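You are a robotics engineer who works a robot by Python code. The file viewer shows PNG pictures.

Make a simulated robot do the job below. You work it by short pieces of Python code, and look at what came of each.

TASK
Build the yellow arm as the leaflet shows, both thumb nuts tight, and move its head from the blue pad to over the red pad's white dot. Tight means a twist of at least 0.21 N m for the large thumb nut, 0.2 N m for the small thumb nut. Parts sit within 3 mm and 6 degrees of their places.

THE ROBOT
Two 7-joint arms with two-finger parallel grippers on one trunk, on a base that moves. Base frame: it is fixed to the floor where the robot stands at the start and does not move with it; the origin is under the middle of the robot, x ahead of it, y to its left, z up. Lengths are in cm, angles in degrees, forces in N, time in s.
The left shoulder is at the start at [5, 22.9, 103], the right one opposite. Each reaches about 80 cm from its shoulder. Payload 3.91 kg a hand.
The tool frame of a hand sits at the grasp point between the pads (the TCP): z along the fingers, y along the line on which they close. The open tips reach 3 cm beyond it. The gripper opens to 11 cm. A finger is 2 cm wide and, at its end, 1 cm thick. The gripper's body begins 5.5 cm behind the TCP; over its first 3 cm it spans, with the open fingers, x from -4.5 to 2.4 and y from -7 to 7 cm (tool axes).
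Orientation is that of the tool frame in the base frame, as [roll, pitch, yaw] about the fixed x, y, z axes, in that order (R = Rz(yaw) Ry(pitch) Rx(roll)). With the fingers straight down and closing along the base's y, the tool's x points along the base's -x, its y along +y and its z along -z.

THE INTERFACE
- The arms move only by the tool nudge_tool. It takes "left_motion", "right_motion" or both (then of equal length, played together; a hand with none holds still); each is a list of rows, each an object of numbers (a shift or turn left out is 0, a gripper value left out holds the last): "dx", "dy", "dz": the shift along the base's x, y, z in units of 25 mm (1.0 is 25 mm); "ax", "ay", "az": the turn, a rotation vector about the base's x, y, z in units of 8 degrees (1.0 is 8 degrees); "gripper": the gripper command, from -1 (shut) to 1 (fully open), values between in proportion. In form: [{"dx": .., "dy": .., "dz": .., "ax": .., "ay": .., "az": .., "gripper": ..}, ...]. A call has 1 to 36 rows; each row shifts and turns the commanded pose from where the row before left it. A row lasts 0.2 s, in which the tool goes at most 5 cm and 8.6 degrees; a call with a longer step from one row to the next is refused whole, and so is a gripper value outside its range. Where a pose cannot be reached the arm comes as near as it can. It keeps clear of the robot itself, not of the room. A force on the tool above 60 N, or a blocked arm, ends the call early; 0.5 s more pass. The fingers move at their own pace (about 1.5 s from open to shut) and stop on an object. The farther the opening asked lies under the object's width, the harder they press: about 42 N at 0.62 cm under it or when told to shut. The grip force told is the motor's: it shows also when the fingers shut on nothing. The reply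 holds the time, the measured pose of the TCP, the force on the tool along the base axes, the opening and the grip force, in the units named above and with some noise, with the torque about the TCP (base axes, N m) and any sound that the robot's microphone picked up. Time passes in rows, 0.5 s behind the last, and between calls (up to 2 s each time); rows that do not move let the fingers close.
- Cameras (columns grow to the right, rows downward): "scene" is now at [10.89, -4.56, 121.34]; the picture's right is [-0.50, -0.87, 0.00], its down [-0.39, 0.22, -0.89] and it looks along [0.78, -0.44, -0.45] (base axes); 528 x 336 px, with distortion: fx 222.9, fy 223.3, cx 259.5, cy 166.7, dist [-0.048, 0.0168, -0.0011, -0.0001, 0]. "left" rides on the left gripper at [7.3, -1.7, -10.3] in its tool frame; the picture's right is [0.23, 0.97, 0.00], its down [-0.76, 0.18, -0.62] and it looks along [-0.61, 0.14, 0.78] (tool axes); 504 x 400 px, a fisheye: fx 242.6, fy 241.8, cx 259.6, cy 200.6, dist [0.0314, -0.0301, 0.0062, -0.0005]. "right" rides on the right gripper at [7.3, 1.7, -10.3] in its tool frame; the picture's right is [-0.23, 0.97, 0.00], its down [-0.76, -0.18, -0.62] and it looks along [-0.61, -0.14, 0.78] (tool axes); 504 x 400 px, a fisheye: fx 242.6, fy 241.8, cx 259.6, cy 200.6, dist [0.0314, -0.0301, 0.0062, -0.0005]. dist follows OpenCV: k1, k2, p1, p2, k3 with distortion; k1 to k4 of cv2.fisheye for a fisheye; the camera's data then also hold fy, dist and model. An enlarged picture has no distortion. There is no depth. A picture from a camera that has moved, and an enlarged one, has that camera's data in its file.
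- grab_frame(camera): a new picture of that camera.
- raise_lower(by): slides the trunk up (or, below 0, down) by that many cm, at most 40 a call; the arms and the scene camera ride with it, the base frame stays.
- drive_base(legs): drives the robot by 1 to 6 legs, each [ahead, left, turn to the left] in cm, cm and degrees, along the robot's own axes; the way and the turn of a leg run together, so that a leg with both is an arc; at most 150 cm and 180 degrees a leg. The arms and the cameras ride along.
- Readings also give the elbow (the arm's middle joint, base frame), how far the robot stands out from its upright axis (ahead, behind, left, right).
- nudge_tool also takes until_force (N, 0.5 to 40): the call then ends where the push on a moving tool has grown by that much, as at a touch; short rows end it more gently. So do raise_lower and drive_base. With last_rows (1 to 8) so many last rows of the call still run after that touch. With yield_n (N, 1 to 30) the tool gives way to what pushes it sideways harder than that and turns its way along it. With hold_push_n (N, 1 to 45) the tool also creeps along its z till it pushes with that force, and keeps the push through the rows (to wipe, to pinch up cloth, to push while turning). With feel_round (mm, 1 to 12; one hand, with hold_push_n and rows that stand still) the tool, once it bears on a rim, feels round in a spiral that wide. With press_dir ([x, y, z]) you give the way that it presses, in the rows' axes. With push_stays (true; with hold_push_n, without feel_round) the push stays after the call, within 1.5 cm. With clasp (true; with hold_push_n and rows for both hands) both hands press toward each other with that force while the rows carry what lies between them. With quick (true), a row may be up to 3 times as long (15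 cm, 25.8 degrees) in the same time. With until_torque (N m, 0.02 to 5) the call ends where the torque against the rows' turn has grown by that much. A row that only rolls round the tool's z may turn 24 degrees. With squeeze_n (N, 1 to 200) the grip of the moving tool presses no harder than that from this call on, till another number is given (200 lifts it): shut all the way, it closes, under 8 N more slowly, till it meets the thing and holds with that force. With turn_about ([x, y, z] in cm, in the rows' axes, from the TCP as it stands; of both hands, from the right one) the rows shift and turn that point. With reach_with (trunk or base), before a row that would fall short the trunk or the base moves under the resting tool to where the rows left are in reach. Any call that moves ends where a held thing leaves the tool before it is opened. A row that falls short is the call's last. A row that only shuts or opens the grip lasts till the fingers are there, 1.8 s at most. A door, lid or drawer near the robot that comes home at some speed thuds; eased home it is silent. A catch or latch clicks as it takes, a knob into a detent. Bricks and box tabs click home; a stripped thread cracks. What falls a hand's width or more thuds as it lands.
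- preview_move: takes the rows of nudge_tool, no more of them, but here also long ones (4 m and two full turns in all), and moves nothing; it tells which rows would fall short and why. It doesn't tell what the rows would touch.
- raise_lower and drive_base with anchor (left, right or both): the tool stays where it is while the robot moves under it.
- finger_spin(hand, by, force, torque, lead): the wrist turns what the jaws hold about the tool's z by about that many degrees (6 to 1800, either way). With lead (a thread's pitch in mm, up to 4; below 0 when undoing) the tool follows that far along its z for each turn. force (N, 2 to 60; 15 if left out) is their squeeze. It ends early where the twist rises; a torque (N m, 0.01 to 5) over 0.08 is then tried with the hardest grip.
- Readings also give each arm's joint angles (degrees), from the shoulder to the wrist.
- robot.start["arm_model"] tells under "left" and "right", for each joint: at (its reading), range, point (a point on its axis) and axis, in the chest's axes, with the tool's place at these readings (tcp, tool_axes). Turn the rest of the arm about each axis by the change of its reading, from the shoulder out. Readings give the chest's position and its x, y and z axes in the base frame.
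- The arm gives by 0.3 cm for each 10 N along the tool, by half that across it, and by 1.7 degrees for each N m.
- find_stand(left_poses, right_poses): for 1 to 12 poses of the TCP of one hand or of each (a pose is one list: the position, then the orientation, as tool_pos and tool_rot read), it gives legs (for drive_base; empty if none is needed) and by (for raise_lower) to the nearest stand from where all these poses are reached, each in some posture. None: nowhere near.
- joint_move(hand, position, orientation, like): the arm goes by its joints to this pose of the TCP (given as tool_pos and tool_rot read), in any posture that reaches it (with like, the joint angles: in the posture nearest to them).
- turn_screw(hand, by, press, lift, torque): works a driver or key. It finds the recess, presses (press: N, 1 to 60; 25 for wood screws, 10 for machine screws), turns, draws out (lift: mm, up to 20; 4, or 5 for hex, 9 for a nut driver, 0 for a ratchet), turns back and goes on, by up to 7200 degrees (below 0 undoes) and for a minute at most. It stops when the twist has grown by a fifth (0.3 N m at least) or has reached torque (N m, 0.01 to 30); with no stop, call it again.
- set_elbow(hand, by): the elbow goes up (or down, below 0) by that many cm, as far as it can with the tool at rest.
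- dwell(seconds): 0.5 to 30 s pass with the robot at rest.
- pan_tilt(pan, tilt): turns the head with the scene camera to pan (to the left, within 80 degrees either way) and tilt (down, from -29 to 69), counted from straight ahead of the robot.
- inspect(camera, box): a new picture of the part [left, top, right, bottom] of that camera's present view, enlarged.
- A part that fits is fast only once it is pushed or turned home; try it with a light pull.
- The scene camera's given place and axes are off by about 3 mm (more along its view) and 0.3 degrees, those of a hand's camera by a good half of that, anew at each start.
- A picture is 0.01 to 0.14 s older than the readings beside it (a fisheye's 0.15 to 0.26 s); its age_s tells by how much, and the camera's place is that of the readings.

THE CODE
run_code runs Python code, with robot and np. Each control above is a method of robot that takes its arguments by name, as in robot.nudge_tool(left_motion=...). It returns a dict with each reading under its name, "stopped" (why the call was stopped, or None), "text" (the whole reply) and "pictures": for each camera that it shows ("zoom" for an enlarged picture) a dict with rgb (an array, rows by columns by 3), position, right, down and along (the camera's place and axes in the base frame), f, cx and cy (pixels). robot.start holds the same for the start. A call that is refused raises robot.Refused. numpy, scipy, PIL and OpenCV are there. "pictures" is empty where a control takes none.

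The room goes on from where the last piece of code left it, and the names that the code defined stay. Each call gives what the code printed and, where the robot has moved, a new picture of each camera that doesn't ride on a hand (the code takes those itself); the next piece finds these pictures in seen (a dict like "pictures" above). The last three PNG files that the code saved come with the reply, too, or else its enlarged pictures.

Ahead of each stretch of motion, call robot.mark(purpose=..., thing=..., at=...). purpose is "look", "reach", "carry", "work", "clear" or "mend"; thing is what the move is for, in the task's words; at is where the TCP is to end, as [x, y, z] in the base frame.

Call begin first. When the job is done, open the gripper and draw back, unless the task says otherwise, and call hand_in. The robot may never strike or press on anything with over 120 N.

Request:
begin()

```text
The code runs in /workdir/runs/start0.
clock: 0.0
left_tool_pos: [41.61, -3.13, 104.35]
left_tool_rot: [-179.9, 0.0, -179.9]
left_wrist_force: [0.3, -0.2, -0.9]
left_moment: [-0.01, -0.01, -0.04]
left_width: 11.01
left_finger_force: 0.1
left_joint angles: [116.7, 7.4, -86.7, 80.2, -64.7, 100.5, -104.0]
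left_elbow: [32.43, 25.03, 117.0]
right_tool_pos: [26.44, -40.05, 105.24]
right_tool_rot: [-179.9, 0.0, -180.0]
right_wrist_force: [0.4, -0.1, 0.9]
right_moment: [-0.02, 0.04, 0.01]
right_width: 11.0
right_finger_force: 0.0
right_joint angles: [30.0, 103.7, 6.7, 118.4, -59.3, 115.2, -147.5]
right_elbow: [3.03, -52.94, 110.4]
trunk travel left (down, up): [-25.0, 25.3]
robot x, y, heading: [-0.25, 0.07, -0.1]
stands out: [46.1, 29.5, 30.7, 59.8]
chest position: [-0.03, -0.0, 103.13]
chest axes: [[1.0, 0.0, 0.0], [0.0, 1.0, 0.0], [0.0, 0.0, 1.0]]
head pan, tilt: [-29.8, 26.6]
at 0 s; pictures: scene
```

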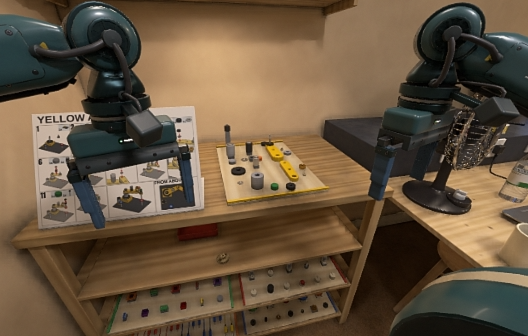

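```python
import json
print(robot.start.keys())
print(json.dumps(robot.start["arm_model"], default=str))
print(robot.start["pictures"]["scene"].keys())
from PIL import Image
def save(p, name, scale=1):
    im = Image.fromarray(np.asarray(p["rgb"]).astype(np.uint8))
    if scale!=1: im = im.resize((int(im.width*scale), int(im.height*scale)), Image.LANCZOS)
    im.save(name)
r = robot.inspect(camera="scene", box=[205,110,340,215])
print(r["text"])
print({k:v for k,v in r["pictures"]["zoom"].items() if k!='rgb'}, r["pictures"]["zoom"]["rgb"].shape)
save(r["pictures"]["zoom"], "a.png")
r = robot.inspect(camera="scene", box=[25,100,210,235])
save(r["pictures"]["zoom"], "b.png")
```

```text
dict_keys(['stopped', 'text', 'clock', 'left_tool_pos', 'left_tool_rot', 'left_wrist_force', 'left_moment', 'left_width', 'left_finger_force', 'left_joint angles', 'left_elbow', 'right_tool_pos', 'right_tool_rot', 'right_wrist_force', 'right_moment', 'right_width', 'right_finger_force', 'right_joint angles', 'right_elbow', 'trunk travel left (down, up)', 'robot x, y, heading', 'stands out', 'chest position', 'chest axes', 'head pan, tilt', 'pictures', 'arm_model'])
{"left": {"at": [116.67, 7.41, -86.75, 80.17, -64.73, 100.5, -104.02], "range": [[-66.0, 170.0], [-23.0, 147.0], [-147.0, 147.0], [2.0, 144.0], [-164.0, 164.0], [-115.0, 115.0], [-172.0, 172.0]], "point": [[5.0, 16.46, 0.0], [5.0, 22.9, 0.0], [13.24, 24.1, 4.14], [32.65, 24.92, 14.01], [36.67, 16.36, 16.61], [41.56, -3.09, 20.34], [41.56, -3.1, 14.84]], "axis": [[0.0, -1.0, 0.0], [-0.4488, 0.0, 0.8936], [-0.8862, -0.129, -0.445], [0.4546, -0.0563, -0.8889], [-0.2396, 0.9535, -0.1829], [0.9698, 0.2438, 0.0003], [-0.0005, 0.0007, 1.0]], "slides": [false, false, false, false, false, false, false], "tcp": [41.57, -3.11, 1.34], "tool_axes":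 [[-1.0, -0.0016, -0.0005], [-0.0016, 1.0, -0.0007], [0.0005, -0.0007, -1.0]]}, "right": {"at": [30.0, 103.67, 6.65, 118.42, -59.27, 115.16, -147.51], "range": [[-66.0, 170.0], [-23.0, 147.0], [-147.0, 147.0], [2.0, 144.0], [-164.0, 164.0], [-115.0, 115.0], [-172.0, 172.0]], "point": [[5.0, -16.46, 0.0], [5.0, -22.9, 0.0], [3.9, -31.94, 1.9], [2.95, -52.97, 7.53], [10.83, -49.98, 12.54], [26.4, -40.06, 21.21], [26.4, -40.06, 15.71]], "axis": [[0.0, -1.0, 0.0], [-0.8661, 0.0, -0.4999], [-0.1182, -0.9717, 0.2047], [-0.5828, 0.2348, 0.778], [0.7633, 0.4864, 0.4251], [-0.5373, 0.8434, -0.0002], [0.0, -0.0003, -1.0]], "slides": [false, false, false, false, false, false, false], "tcp": [26.4, -40.06, 2.21], "tool_axes": [[-1.0, -0.0001, 0.0], [-0.0001, 1.0, -0.0003], [0.0, -0.0003, -1.0]]}}
dict_keys(['position', 'right', 'down', 'along', 'f', 'cx', 'cy', 'fy', 'dist', 'model', 'age_s', 'rgb'])
3.17 times; it has an f, cx and cy of its own
{'position': array([ 10.89,  -4.56, 121.34]), 'right': array([-0.4966, -0.868 ,  0.    ]), 'down': array([-0.3884,  0.2222, -0.8943]), 'along': array([ 0.7763, -0.4441, -0.4474]), 'f': 706.1, 'cx': 222.0, 'cy': 180.4, 'age_s': 0.039} (335, 528, 3)
at 0 s; pictures: a.png, b.png
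```

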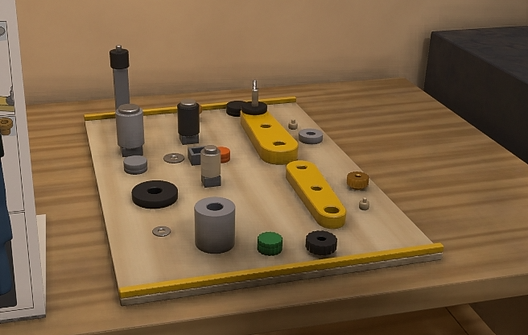

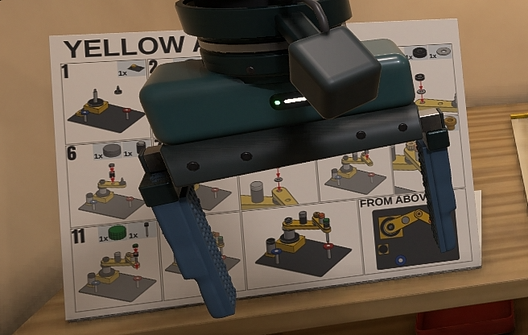

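```python
for c in ["left","right"]:
    r = robot.grab_frame(camera=c)
    print(r["text"])
    p=r["pictures"][c]
    print({k:v for k,v in p.items() if k!='rgb'})
    save(p, c+".png",2)
save(robot.start["pictures"]["scene"],"scene.png",2)
```

```text
taken
{'position': array([ 34.24,  -4.7 , 114.68]), 'right': array([-0.2294,  0.9734, -0.    ]), 'down': array([0.7611, 0.1793, 0.6234]), 'along': array([ 0.6068,  0.1429, -0.7819]), 'f': 242.6, 'cx': 259.6, 'cy': 200.6, 'fy': 241.8, 'dist': array([ 0.0314, -0.0301,  0.0062, -0.0005]), 'model': 'fisheye', 'age_s': 0.232}
taken
{'position': array([ 19.2 , -38.35, 115.48]), 'right': array([ 0.2272,  0.9739, -0.0019]), 'down': array([ 0.7634, -0.1769,  0.6211]), 'along': array([ 0.6045, -0.1425, -0.7837]), 'f': 242.6, 'cx': 259.6, 'cy': 200.6, 'fy': 241.8, 'dist': array([ 0.0314, -0.0301,  0.0062, -0.0005]), 'model': 'fisheye', 'age_s': 0.194}
at 0 s; pictures: left.png, right.png, scene.png
```

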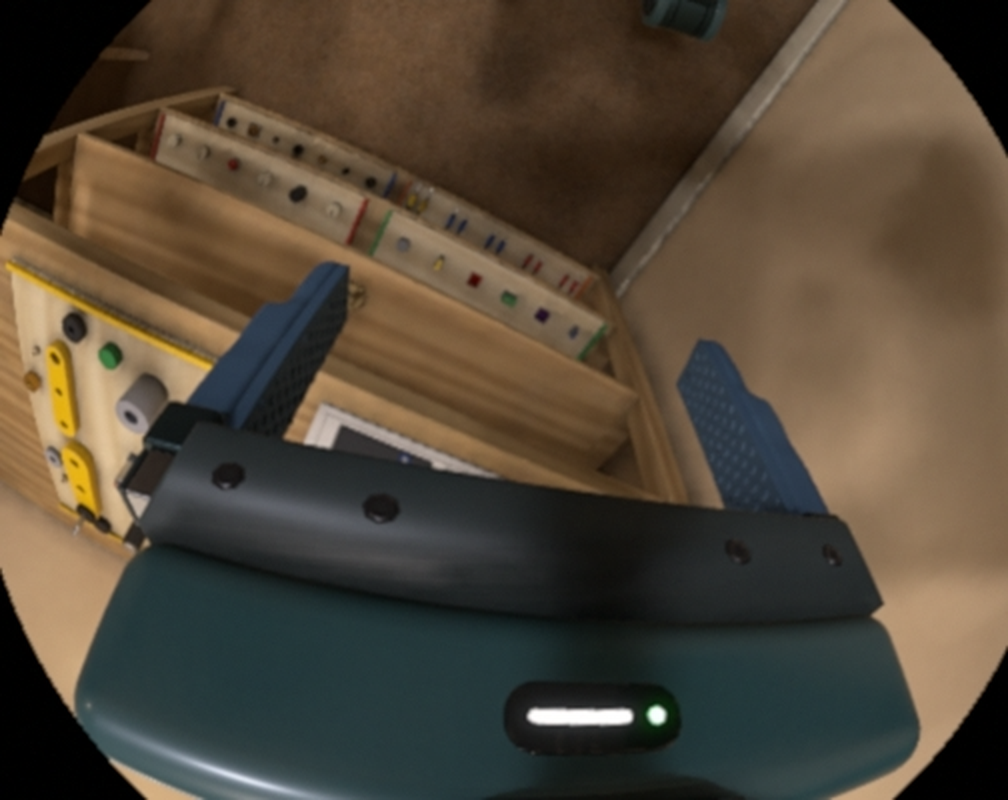

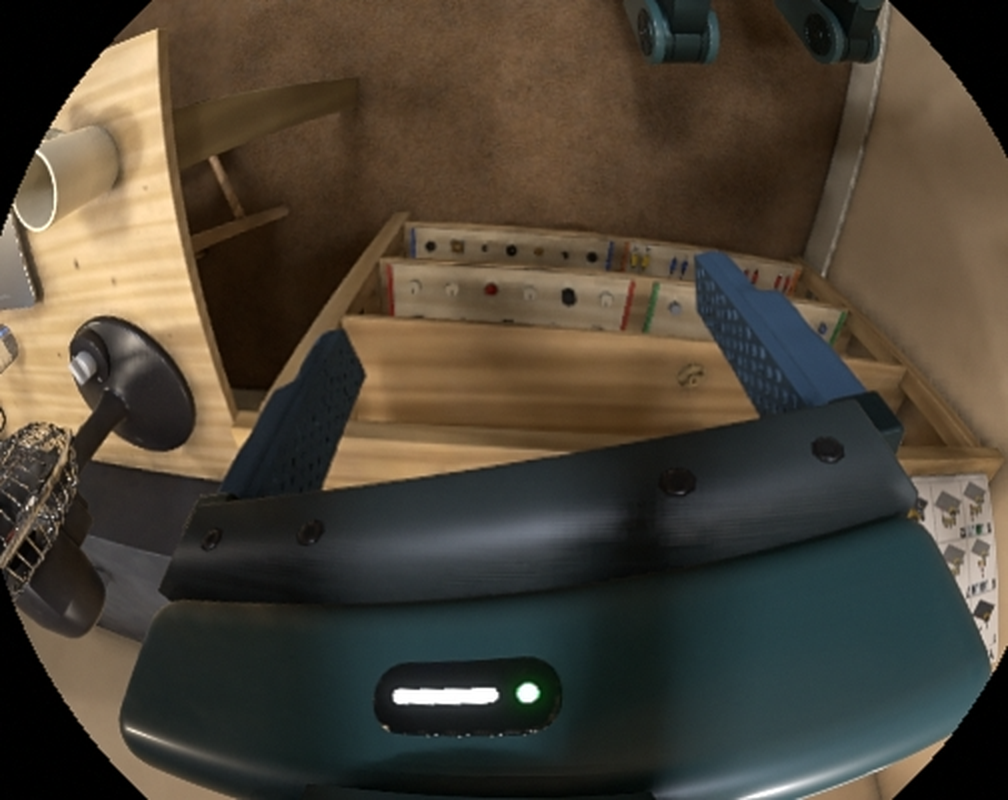

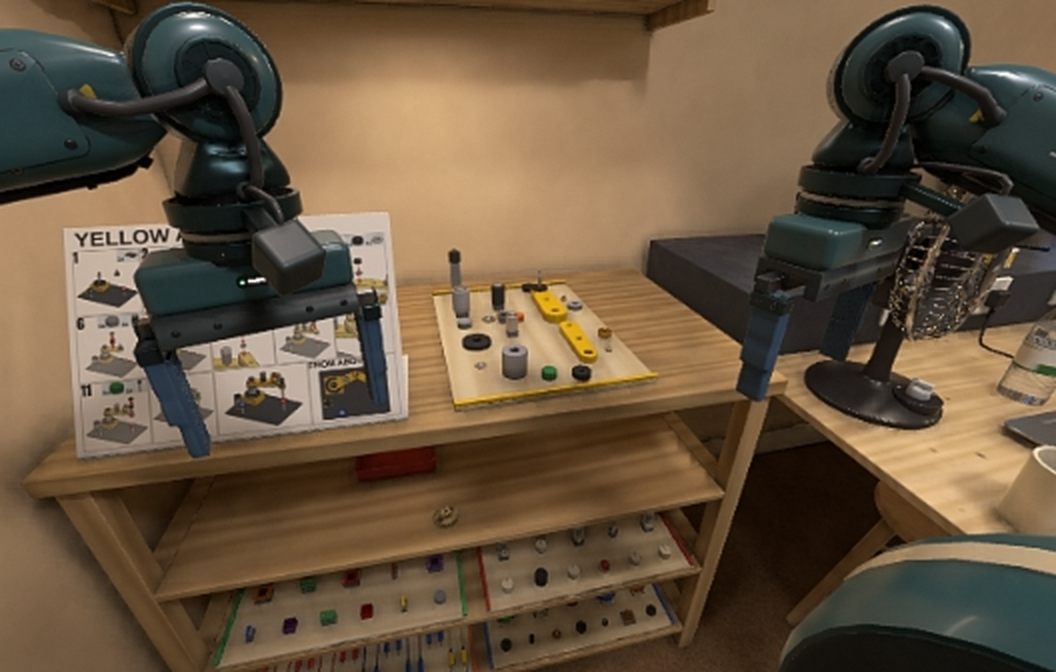

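```python
robot.mark(purpose="look", thing="the arm's base plate", at=[26.4,-40,105.2])
r = robot.pan_tilt(pan=-80, tilt=30)
print(r["text"])
save(r["pictures"]["scene"],"scene.png",2)
```

```text
clock: 1.6
left_tool_pos: [41.61, -3.12, 104.35]
left_tool_rot: [-179.9, 0.0, -179.9]
left_wrist_force: [0.7, 0.1, -0.3]
left_moment: [0.0, -0.02, 0.05]
left_width: 11.01
left_finger_force: 0.0
left_joint angles: [116.7, 7.4, -86.7, 80.2, -64.7, 100.5, -104.0]
left_elbow: [32.43, 25.03, 117.0]
right_tool_pos: [26.44, -40.05, 105.24]
right_tool_rot: [-179.9, 0.0, -180.0]
right_wrist_force: [-0.3, 0.4, -0.2]
right_moment: [0.01, -0.01, 0.01]
right_width: 11.0
right_finger_force: 0.0
right_joint angles: [30.0, 103.7, 6.7, 118.4, -59.3, 115.2, -147.5]
right_elbow: [3.03, -52.94, 110.4]
trunk travel left (down, up): [-25.0, 25.3]
robot x, y, heading: [-0.25, 0.07, -0.1]
stands out: [46.1, 29.5, 30.7, 59.8]
chest position: [-0.03, -0.0, 103.13]
chest axes: [[1.0, 0.0, 0.0], [0.0, 1.0, 0.0], [0.0, 0.0, 1.0]]
head pan, tilt: [-80.0, 29.9]
Traceback (most recent call last):
  File "code3", line 5, in <module>
    save(r["pictures"]["scene"],"scene.png",2)
         ~~~~~~~~~~~~~^^^^^^^^^
KeyError: 'scene'
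at 2 s; pictures: scene
```

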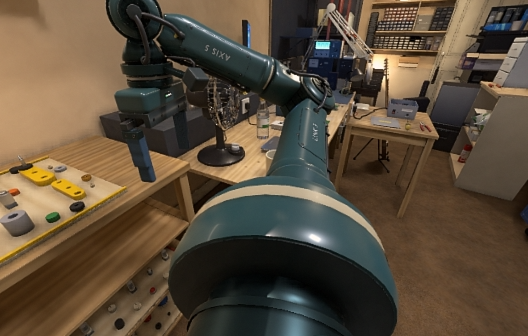

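```python
save(seen["scene"],"scene.png",2)
print({k:v for k,v in seen["scene"].items() if k!='rgb'})
r = robot.inspect(camera="scene", box=[330,80,460,165])
save(r["pictures"]["zoom"], "a.png",2)
r = robot.inspect(camera="scene", box=[240,20,400,170])
save(r["pictures"]["zoom"], "b.png",2)
```

```text
{'position': array([  4.5 ,  -8.91, 120.81]), 'right': array([-0.9848, -0.1737,  0.    ]), 'down': array([-0.0866,  0.4912, -0.8667]), 'along': array([ 0.1506, -0.8536, -0.4988]), 'f': 222.9, 'cx': 259.5, 'cy': 166.7, 'fy': 223.3, 'dist': array([-0.048 ,  0.0168, -0.0011, -0.0001,  0.    ]), 'model': 'radial', 'age_s': 0.018}
at 2 s; pictures: scene.png, a.png, b.png
```

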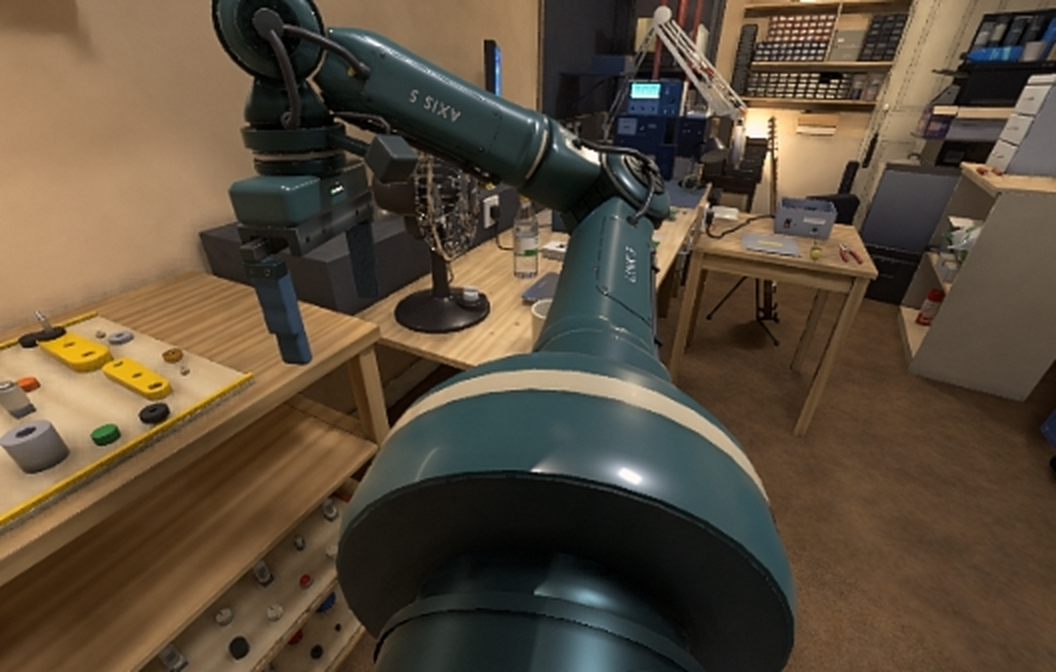

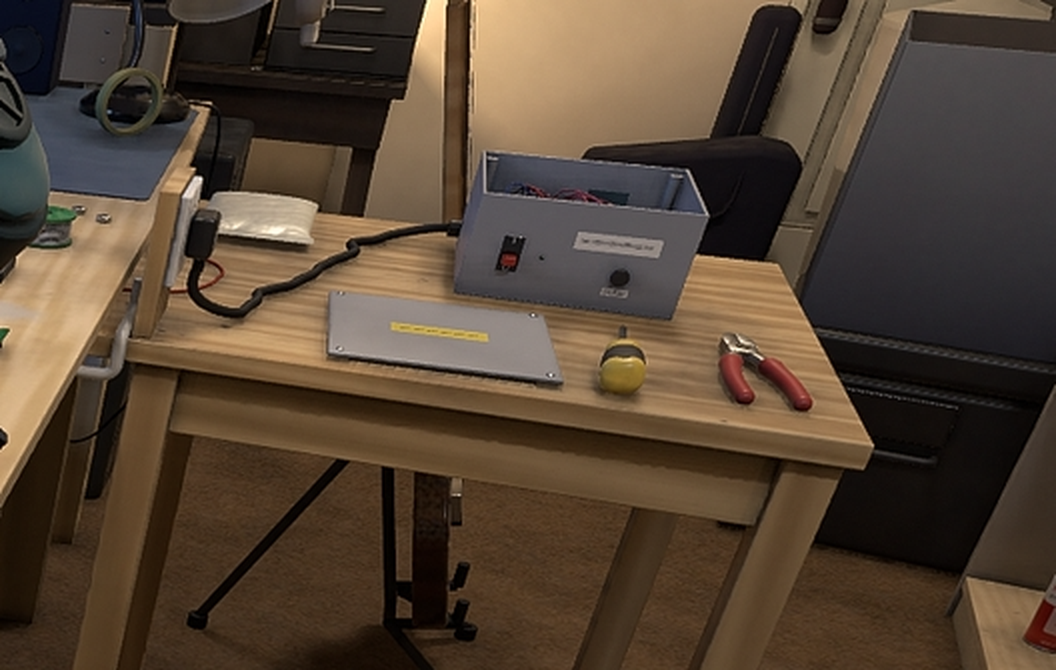

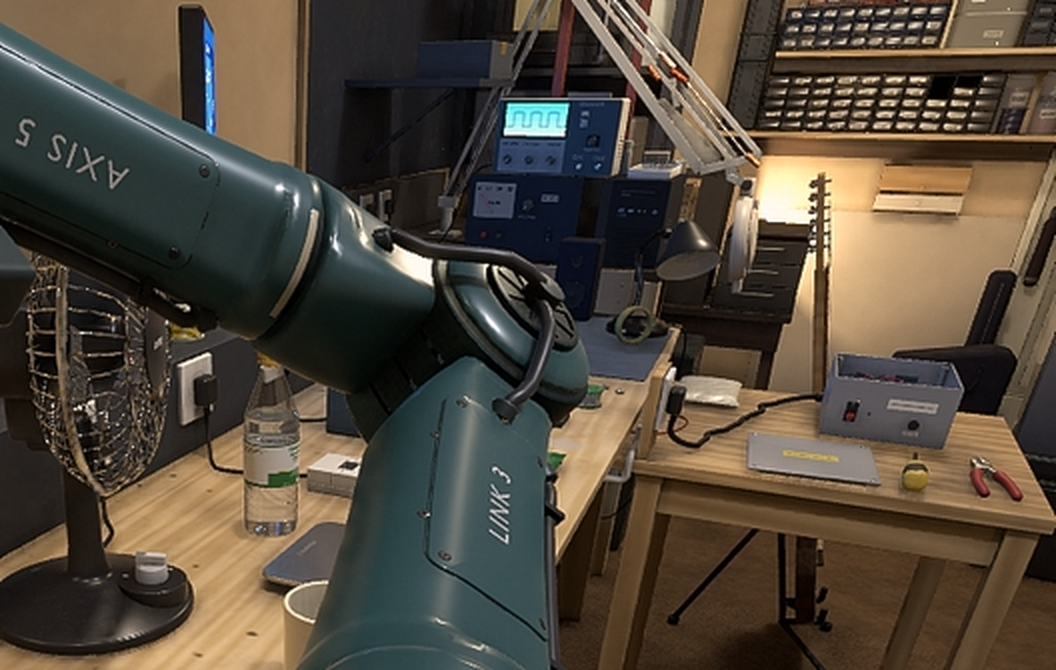

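```python
r = robot.pan_tilt(pan=80, tilt=25)
p = robot.grab_frame(camera="scene")["pictures"]["scene"]
save(p,"scene.png",2)
```

```text
at 4 s; pictures: scene, scene.png
```

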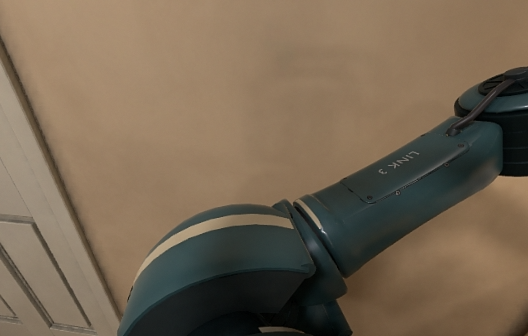

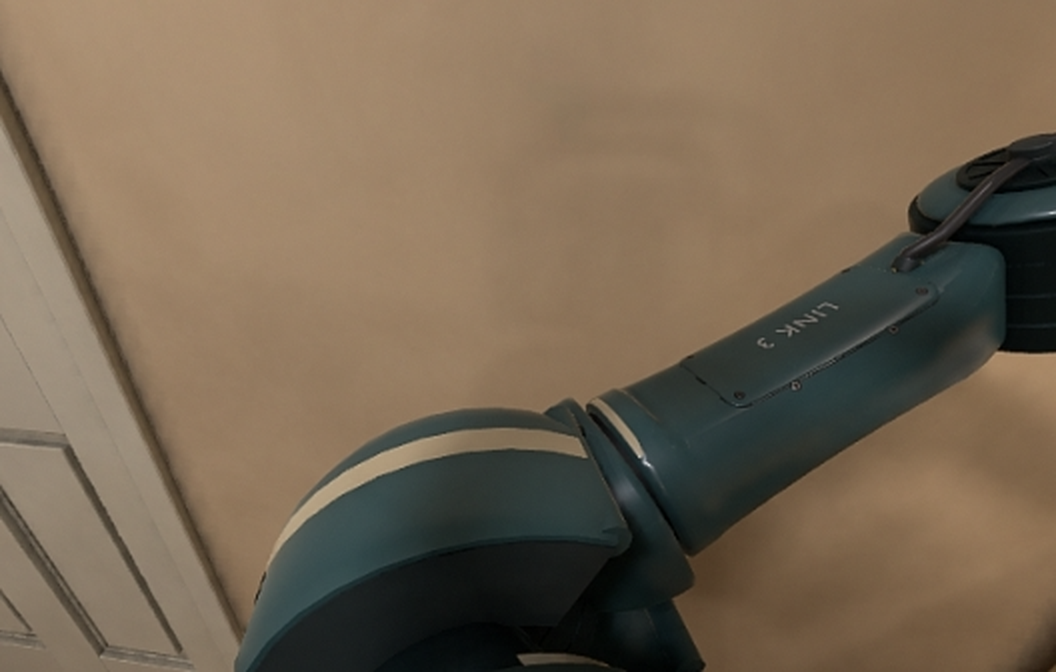

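```python
import cv2
from scipy.spatial.transform import Rotation as Rot
np.set_printoptions(precision=2, suppress=True, linewidth=160)
def ray(p, u, v):
    fx=p["f"]; fy=p.get("fy",fx)
    K=np.array([[fx,0,p["cx"]],[0,fy,p["cy"]],[0,0,1.]])
    m=p.get("model")
    if m=="fisheye":
        xd=(u-p["cx"])/fx; yd=(v-p["cy"])/fy
        td=np.hypot(xd,yd); k=p["dist"]; t=td
        for _ in range(30):
            f=t*(1+k[0]*t**2+k[1]*t**4+k[2]*t**6+k[3]*t**8)-td
            df=1+3*k[0]*t**2+5*k[1]*t**4+7*k[2]*t**6+9*k[3]*t**8
            t-=f/df
        s=np.sin(t)/td if td>1e-9 else 1
        d=np.array([xd*s,yd*s,np.cos(t)])
    elif m=="radial":
        xy=cv2.undistortPoints(np.array([[[u,v]]],float),K,np.array(p["dist"],float))[0,0]
        d=np.array([xy[0],xy[1],1.])
    else:
        d=np.array([(u-p["cx"])/fx,(v-p["cy"])/fy,1.])
    w=d[0]*np.array(p["right"])+d[1]*np.array(p["down"])+d[2]*np.array(p["along"])
    return np.array(p["position"],float), w/np.linalg.norm(w)
def onz(p,u,v,z):
    o,d=ray(p,u,v); return o+d*(z-o[2])/d[2]
def proj(p,X):
    X=np.array(X,float)-np.array(p["position"]); c=np.array([X@p["right"],X@p["down"],X@p["along"]])
    fx=p["f"]; fy=p.get("fy",fx); m=p.get("model")
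    if m=="fisheye":
        r=np.hypot(c[0],c[1]); t=np.arctan2(r,c[2]); k=p["dist"]
        td=t*(1+k[0]*t**2+k[1]*t**4+k[2]*t**6+k[3]*t**8)
        return np.array([p["cx"]+fx*td*c[0]/max(r,1e-9), p["cy"]+fy*td*c[1]/max(r,1e-9)])
    x,y=c[0]/c[2],c[1]/c[2]
    if m=="radial":
        k1,k2,p1,p2,k3=p["dist"]; r2=x*x+y*y; s=1+k1*r2+k2*r2*r2+k3*r2**3
        x,y=x*s+2*p1*x*y+p2*(r2+2*x*x), y*s+p1*(r2+2*y*y)+2*p2*x*y
    return np.array([p["cx"]+fx*x,p["cy"]+fy*y])
def tri(obs):
    A=np.zeros((3,3)); b=np.zeros(3); R=[]
    for p,u,v in obs:
        o,d=ray(p,u,v); M=np.eye(3)-np.outer(d,d); A+=M; b+=M@o; R.append((o,M))
    X=np.linalg.solve(A,b)
    return X,[round(float(np.linalg.norm(M@(X-o))),2) for o,M in R]
S0=robot.start["pictures"]["scene"]
L0=robot.grab_frame(camera="left")["pictures"]["left"]
R0=robot.grab_frame(camera="right")["pictures"]["right"]
print("baseboard", onz(L0,612/2,295/2,0), onz(L0,825/2,5/2,0), onz(R0,810/2,250/2,0), onz(R0,860/2,30/2,0))
print("tray near right corner", tri([(S0,657/2,377/2),(L0,10/2,265/2)]))
print("green", tri([(S0,549/2,371/2),(L0,110/2,355/2)]))
print("shelf thing", tri([(S0,445/2,517/2),(R0,690/2,375/2)]))
```

```text
baseboard [82.75 31.81  0.  ] [-10.42  59.1    0.  ] [74.42 30.83  0.  ] [12.94 49.36  0.  ]
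tray near right corner (array([ 53.43, -55.05,  82.53]), [0.18, 0.18])
green (array([ 61.69, -39.15,  83.89]), [0.05, 0.05])
shelf thing (array([ 67.86, -21.48,  54.09]), [0.28, 0.28])
at 4 s; pictures: none, as the robot has not moved
```

```python
for d in ([-10,20,0],[0,0,15],[-5,18,5]):
    r=robot.preview_move(left_motion=[{"dx":d[0]/2.5,"dy":d[1]/2.5,"dz":d[2]/2.5}])
    print(d, r["text"])
```

```text
[-10, 20, 0] every row is in reach
[0, 0, 15] every row is in reach
[-5, 18, 5] every row is in reach
at 4 s; pictures: scene
```

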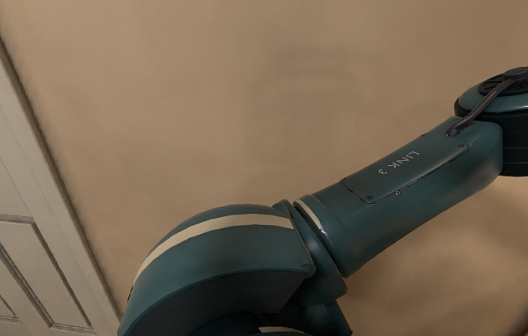

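```python
ST={}
def upd(r):
    for k,v in r.items():
        if k not in("pictures","text"): ST[k]=v
    return r
def brief(r, hands=("left","right")):
    print("t",r.get("clock"),"stopped:",r.get("stopped"))
    for h in hands:
        print(" ",h,r.get(h+"_tool_pos"),r.get(h+"_tool_rot"),"F",r.get(h+"_wrist_force"),"M",r.get(h+"_moment"),"w",r.get(h+"_width"),"g",r.get(h+"_finger_force"))
        print("     j",r.get(h+"_joint angles"),"elb",r.get(h+"_elbow"))
    known=("clock","left_","right_","trunk travel","robot x","stands out","chest ","head pan")
    for l in r["text"].splitlines():
        if not l.startswith(known): print("  >>",l)
upd(robot.start)
def ease(n):
    s=np.linspace(0,1,n+1); s=s*s*(3-2*s); return np.diff(s)
robot.mark(purpose="look", thing="leaflet", at=[39.6,-1.1,118.4])
rows=[{"dx":-2/2.5*a,"dy":2/2.5*a,"dz":14/2.5*a} for a in ease(6)]
r=upd(robot.nudge_tool(left_motion=rows)); brief(r)
r=upd(robot.pan_tilt(pan=3,tilt=26))
S1=robot.grab_frame(camera="scene")["pictures"]["scene"]
save(S1,"scene.png",2)
```

```text
t 6.1 stopped: None
  left [39.36, -1.1, 118.27] [-179.9, 0.0, -179.9] F [-1.0, 0.4, 0.2] M [0.02, -0.02, 0.01] w 11.01 g 0.1
     j [136.8, 4.4, -93.4, 62.7, -47.0, 110.2, -115.1] elb [26.08, 23.34, 125.63]
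  right [26.45, -40.05, 105.23] [-179.9, 0.0, -180.0] F [0.9, 0.3, 0.1] M [-0.01, 0.02, 0.02] w 11.0 g 0.1
     j [30.1, 103.6, 6.5, 118.5, -59.3, 115.2, -147.5] elb [2.88, -53.01, 110.42]
  >> left joints allow a turn about the tool's z of: [60.0, -310.0]
at 8 s; pictures: scene, scene.png
```

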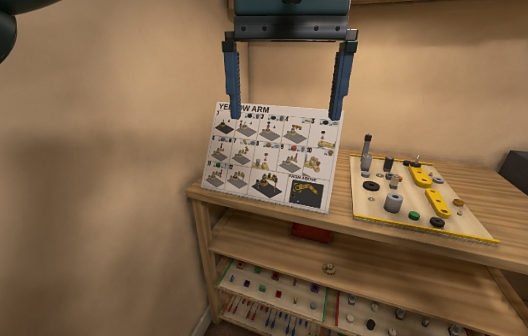

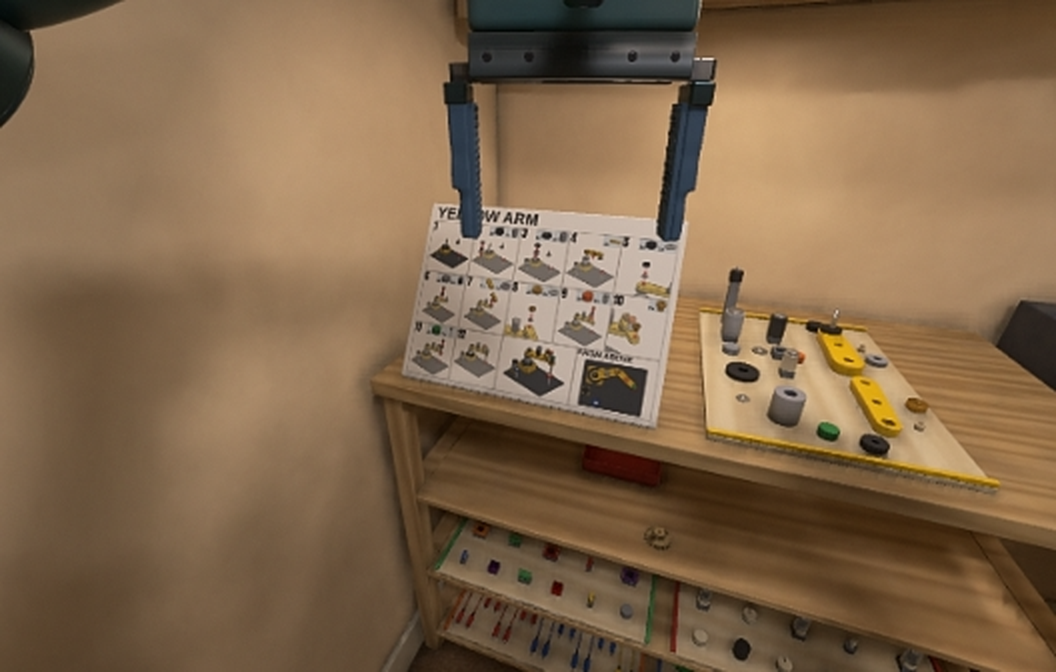

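```python
def zoom(cam, box, name, scale=2):
    r=robot.inspect(camera=cam, box=box); p=r["pictures"]["zoom"]; save(p,name,scale); return p
Z1=zoom("scene",[207,106,287,146],"a.png",2.5)
Z2=zoom("scene",[275,108,350,155],"b.png",2.5)
Z3=zoom("scene",[202,132,282,172],"c.png",2.5)
```

```text
at 8 s; pictures: a.png, b.png, c.png
```

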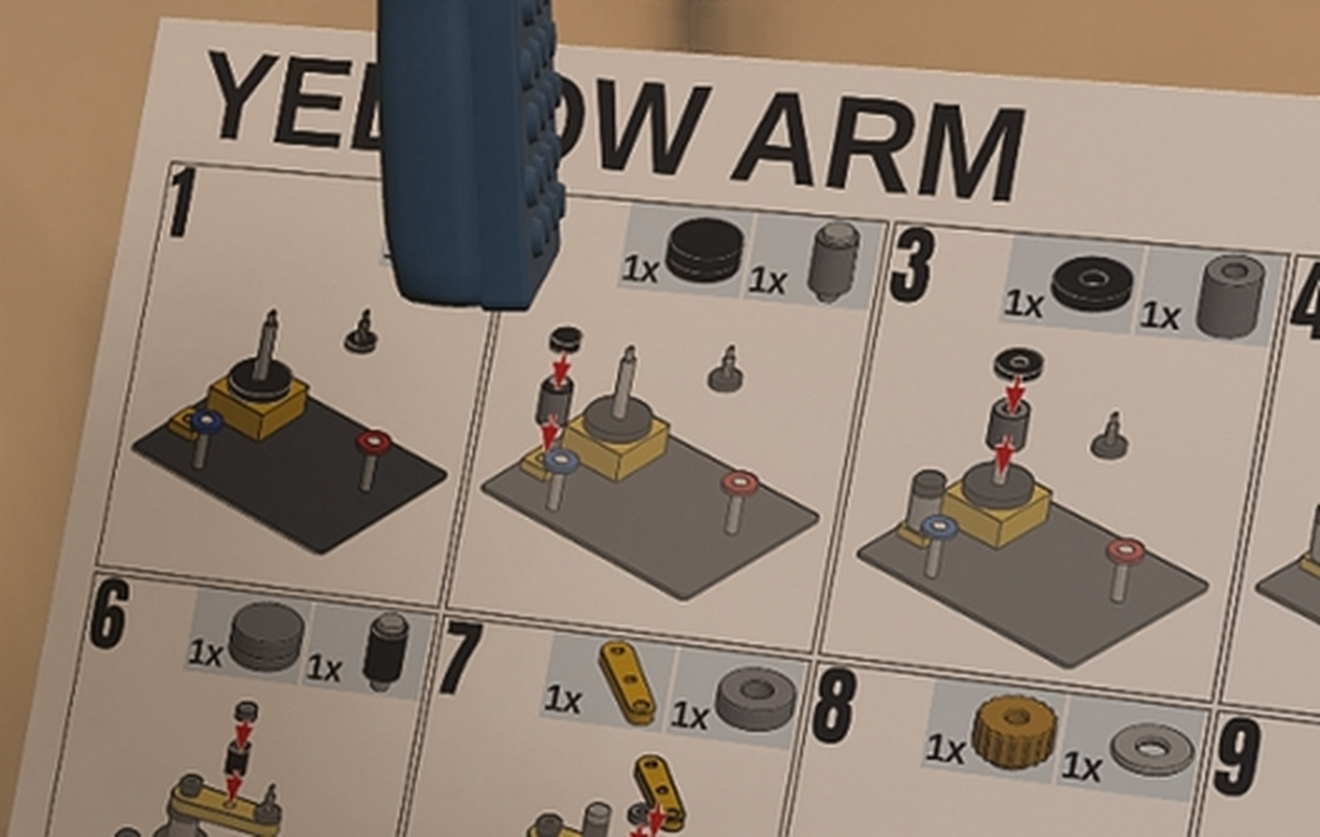

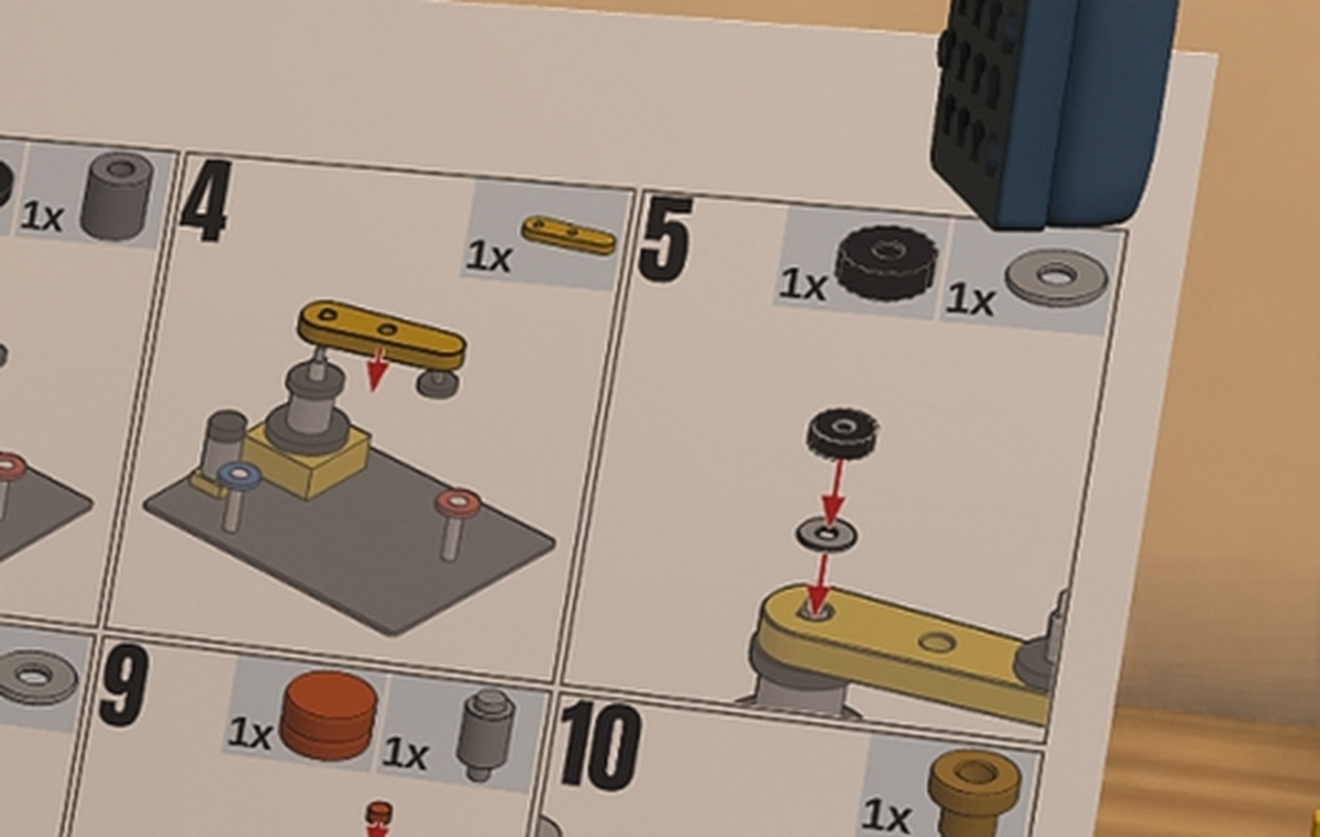

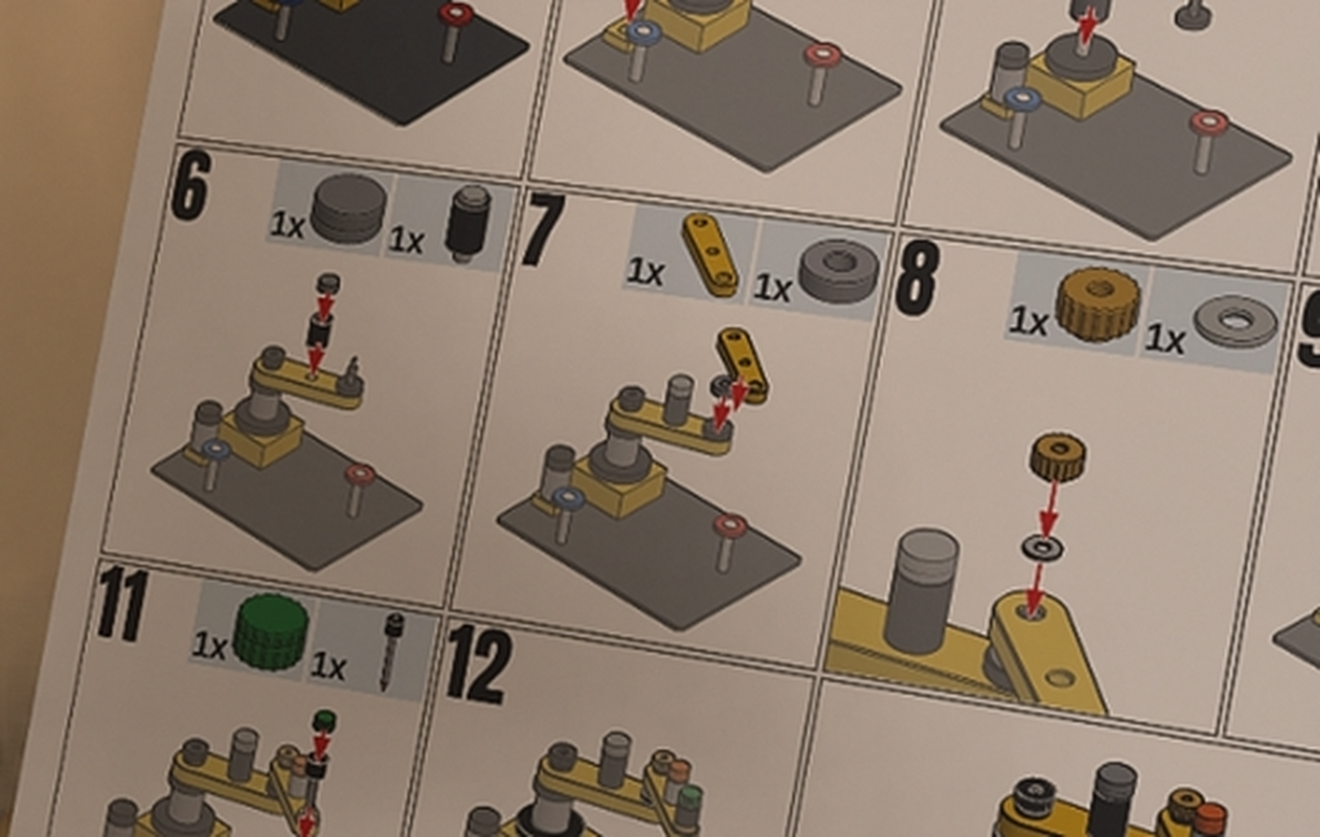

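```python
Z4=zoom("scene",[268,138,343,186],"a.png",2.5)
Z5=zoom("scene",[198,158,278,205],"b.png",2.5)
Z6=zoom("scene",[248,166,333,218],"c.png",2.5)
```

```text
at 8 s; pictures: a.png, b.png, c.png
```

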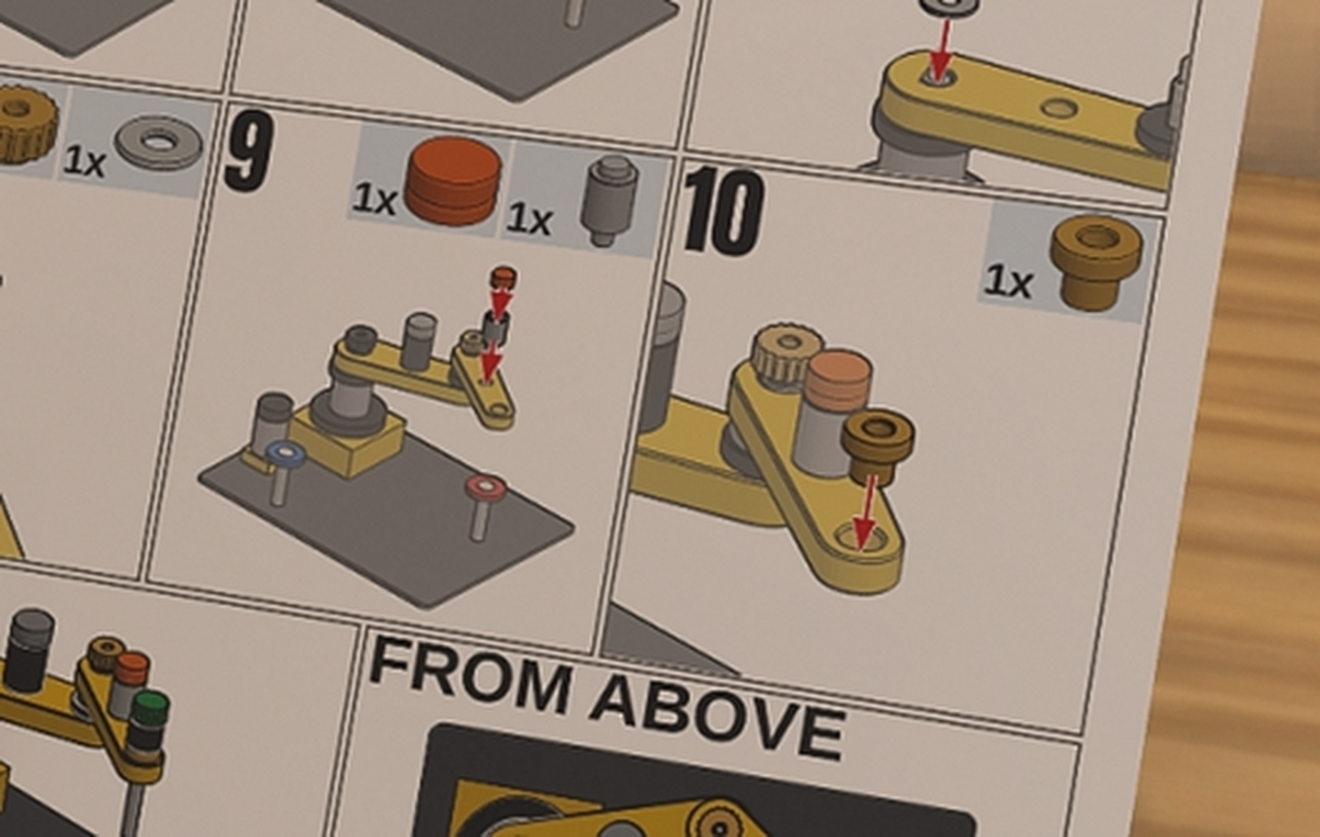

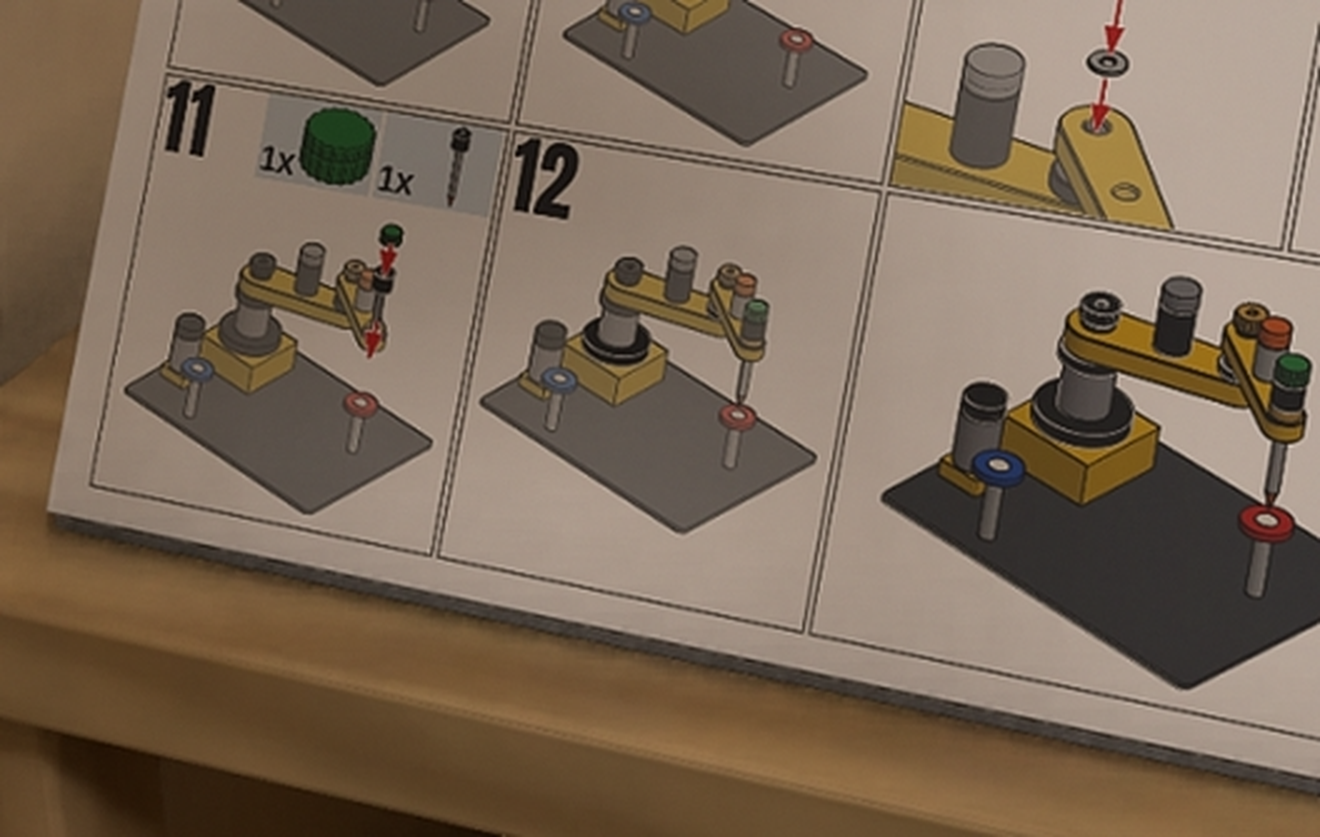

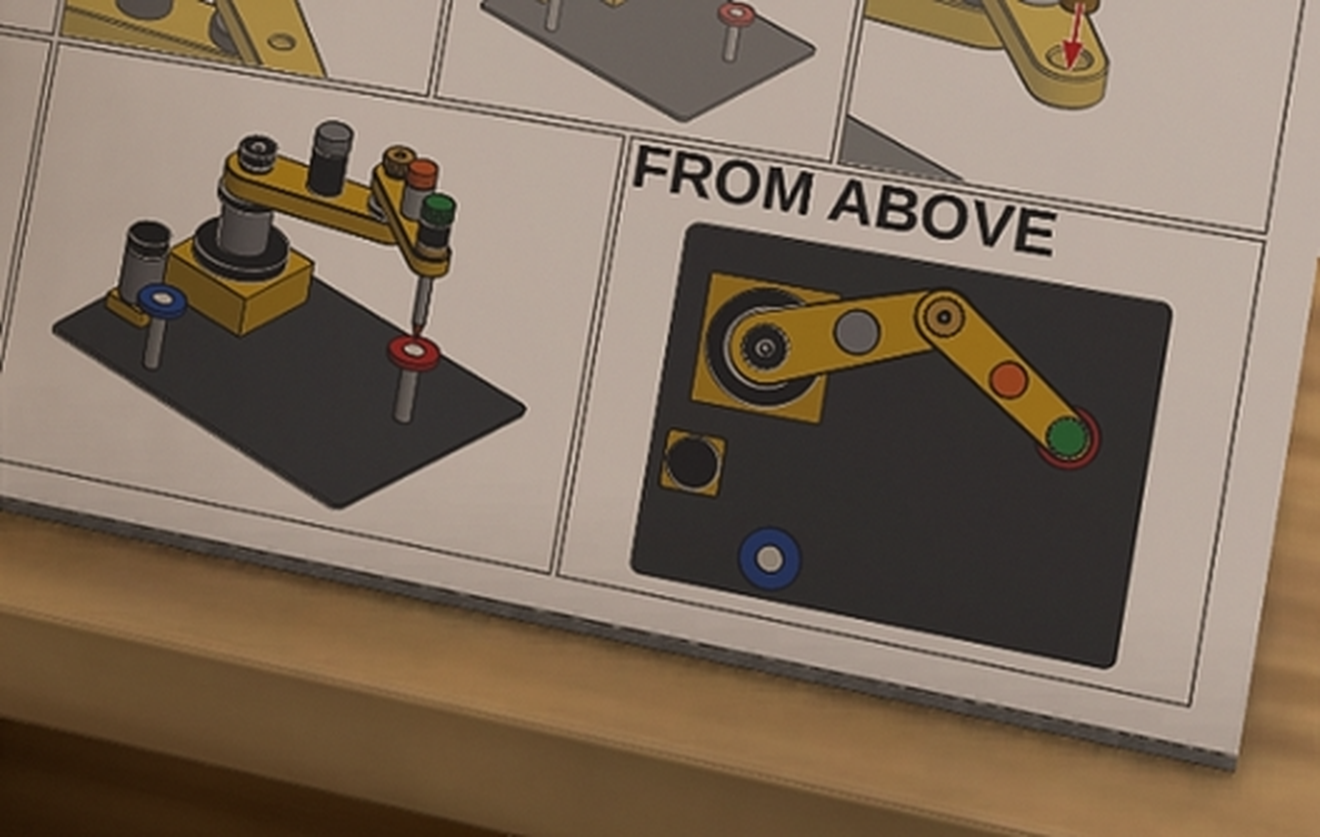

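```python
T1=zoom("scene",[345,128,445,198],"a.png",2.5)
T2=zoom("scene",[385,170,485,240],"b.png",2.5)
T3=zoom("scene",[280,215,360,285],"c.png",2)
```

```text
at 8 s; pictures: a.png, b.png, c.png
```

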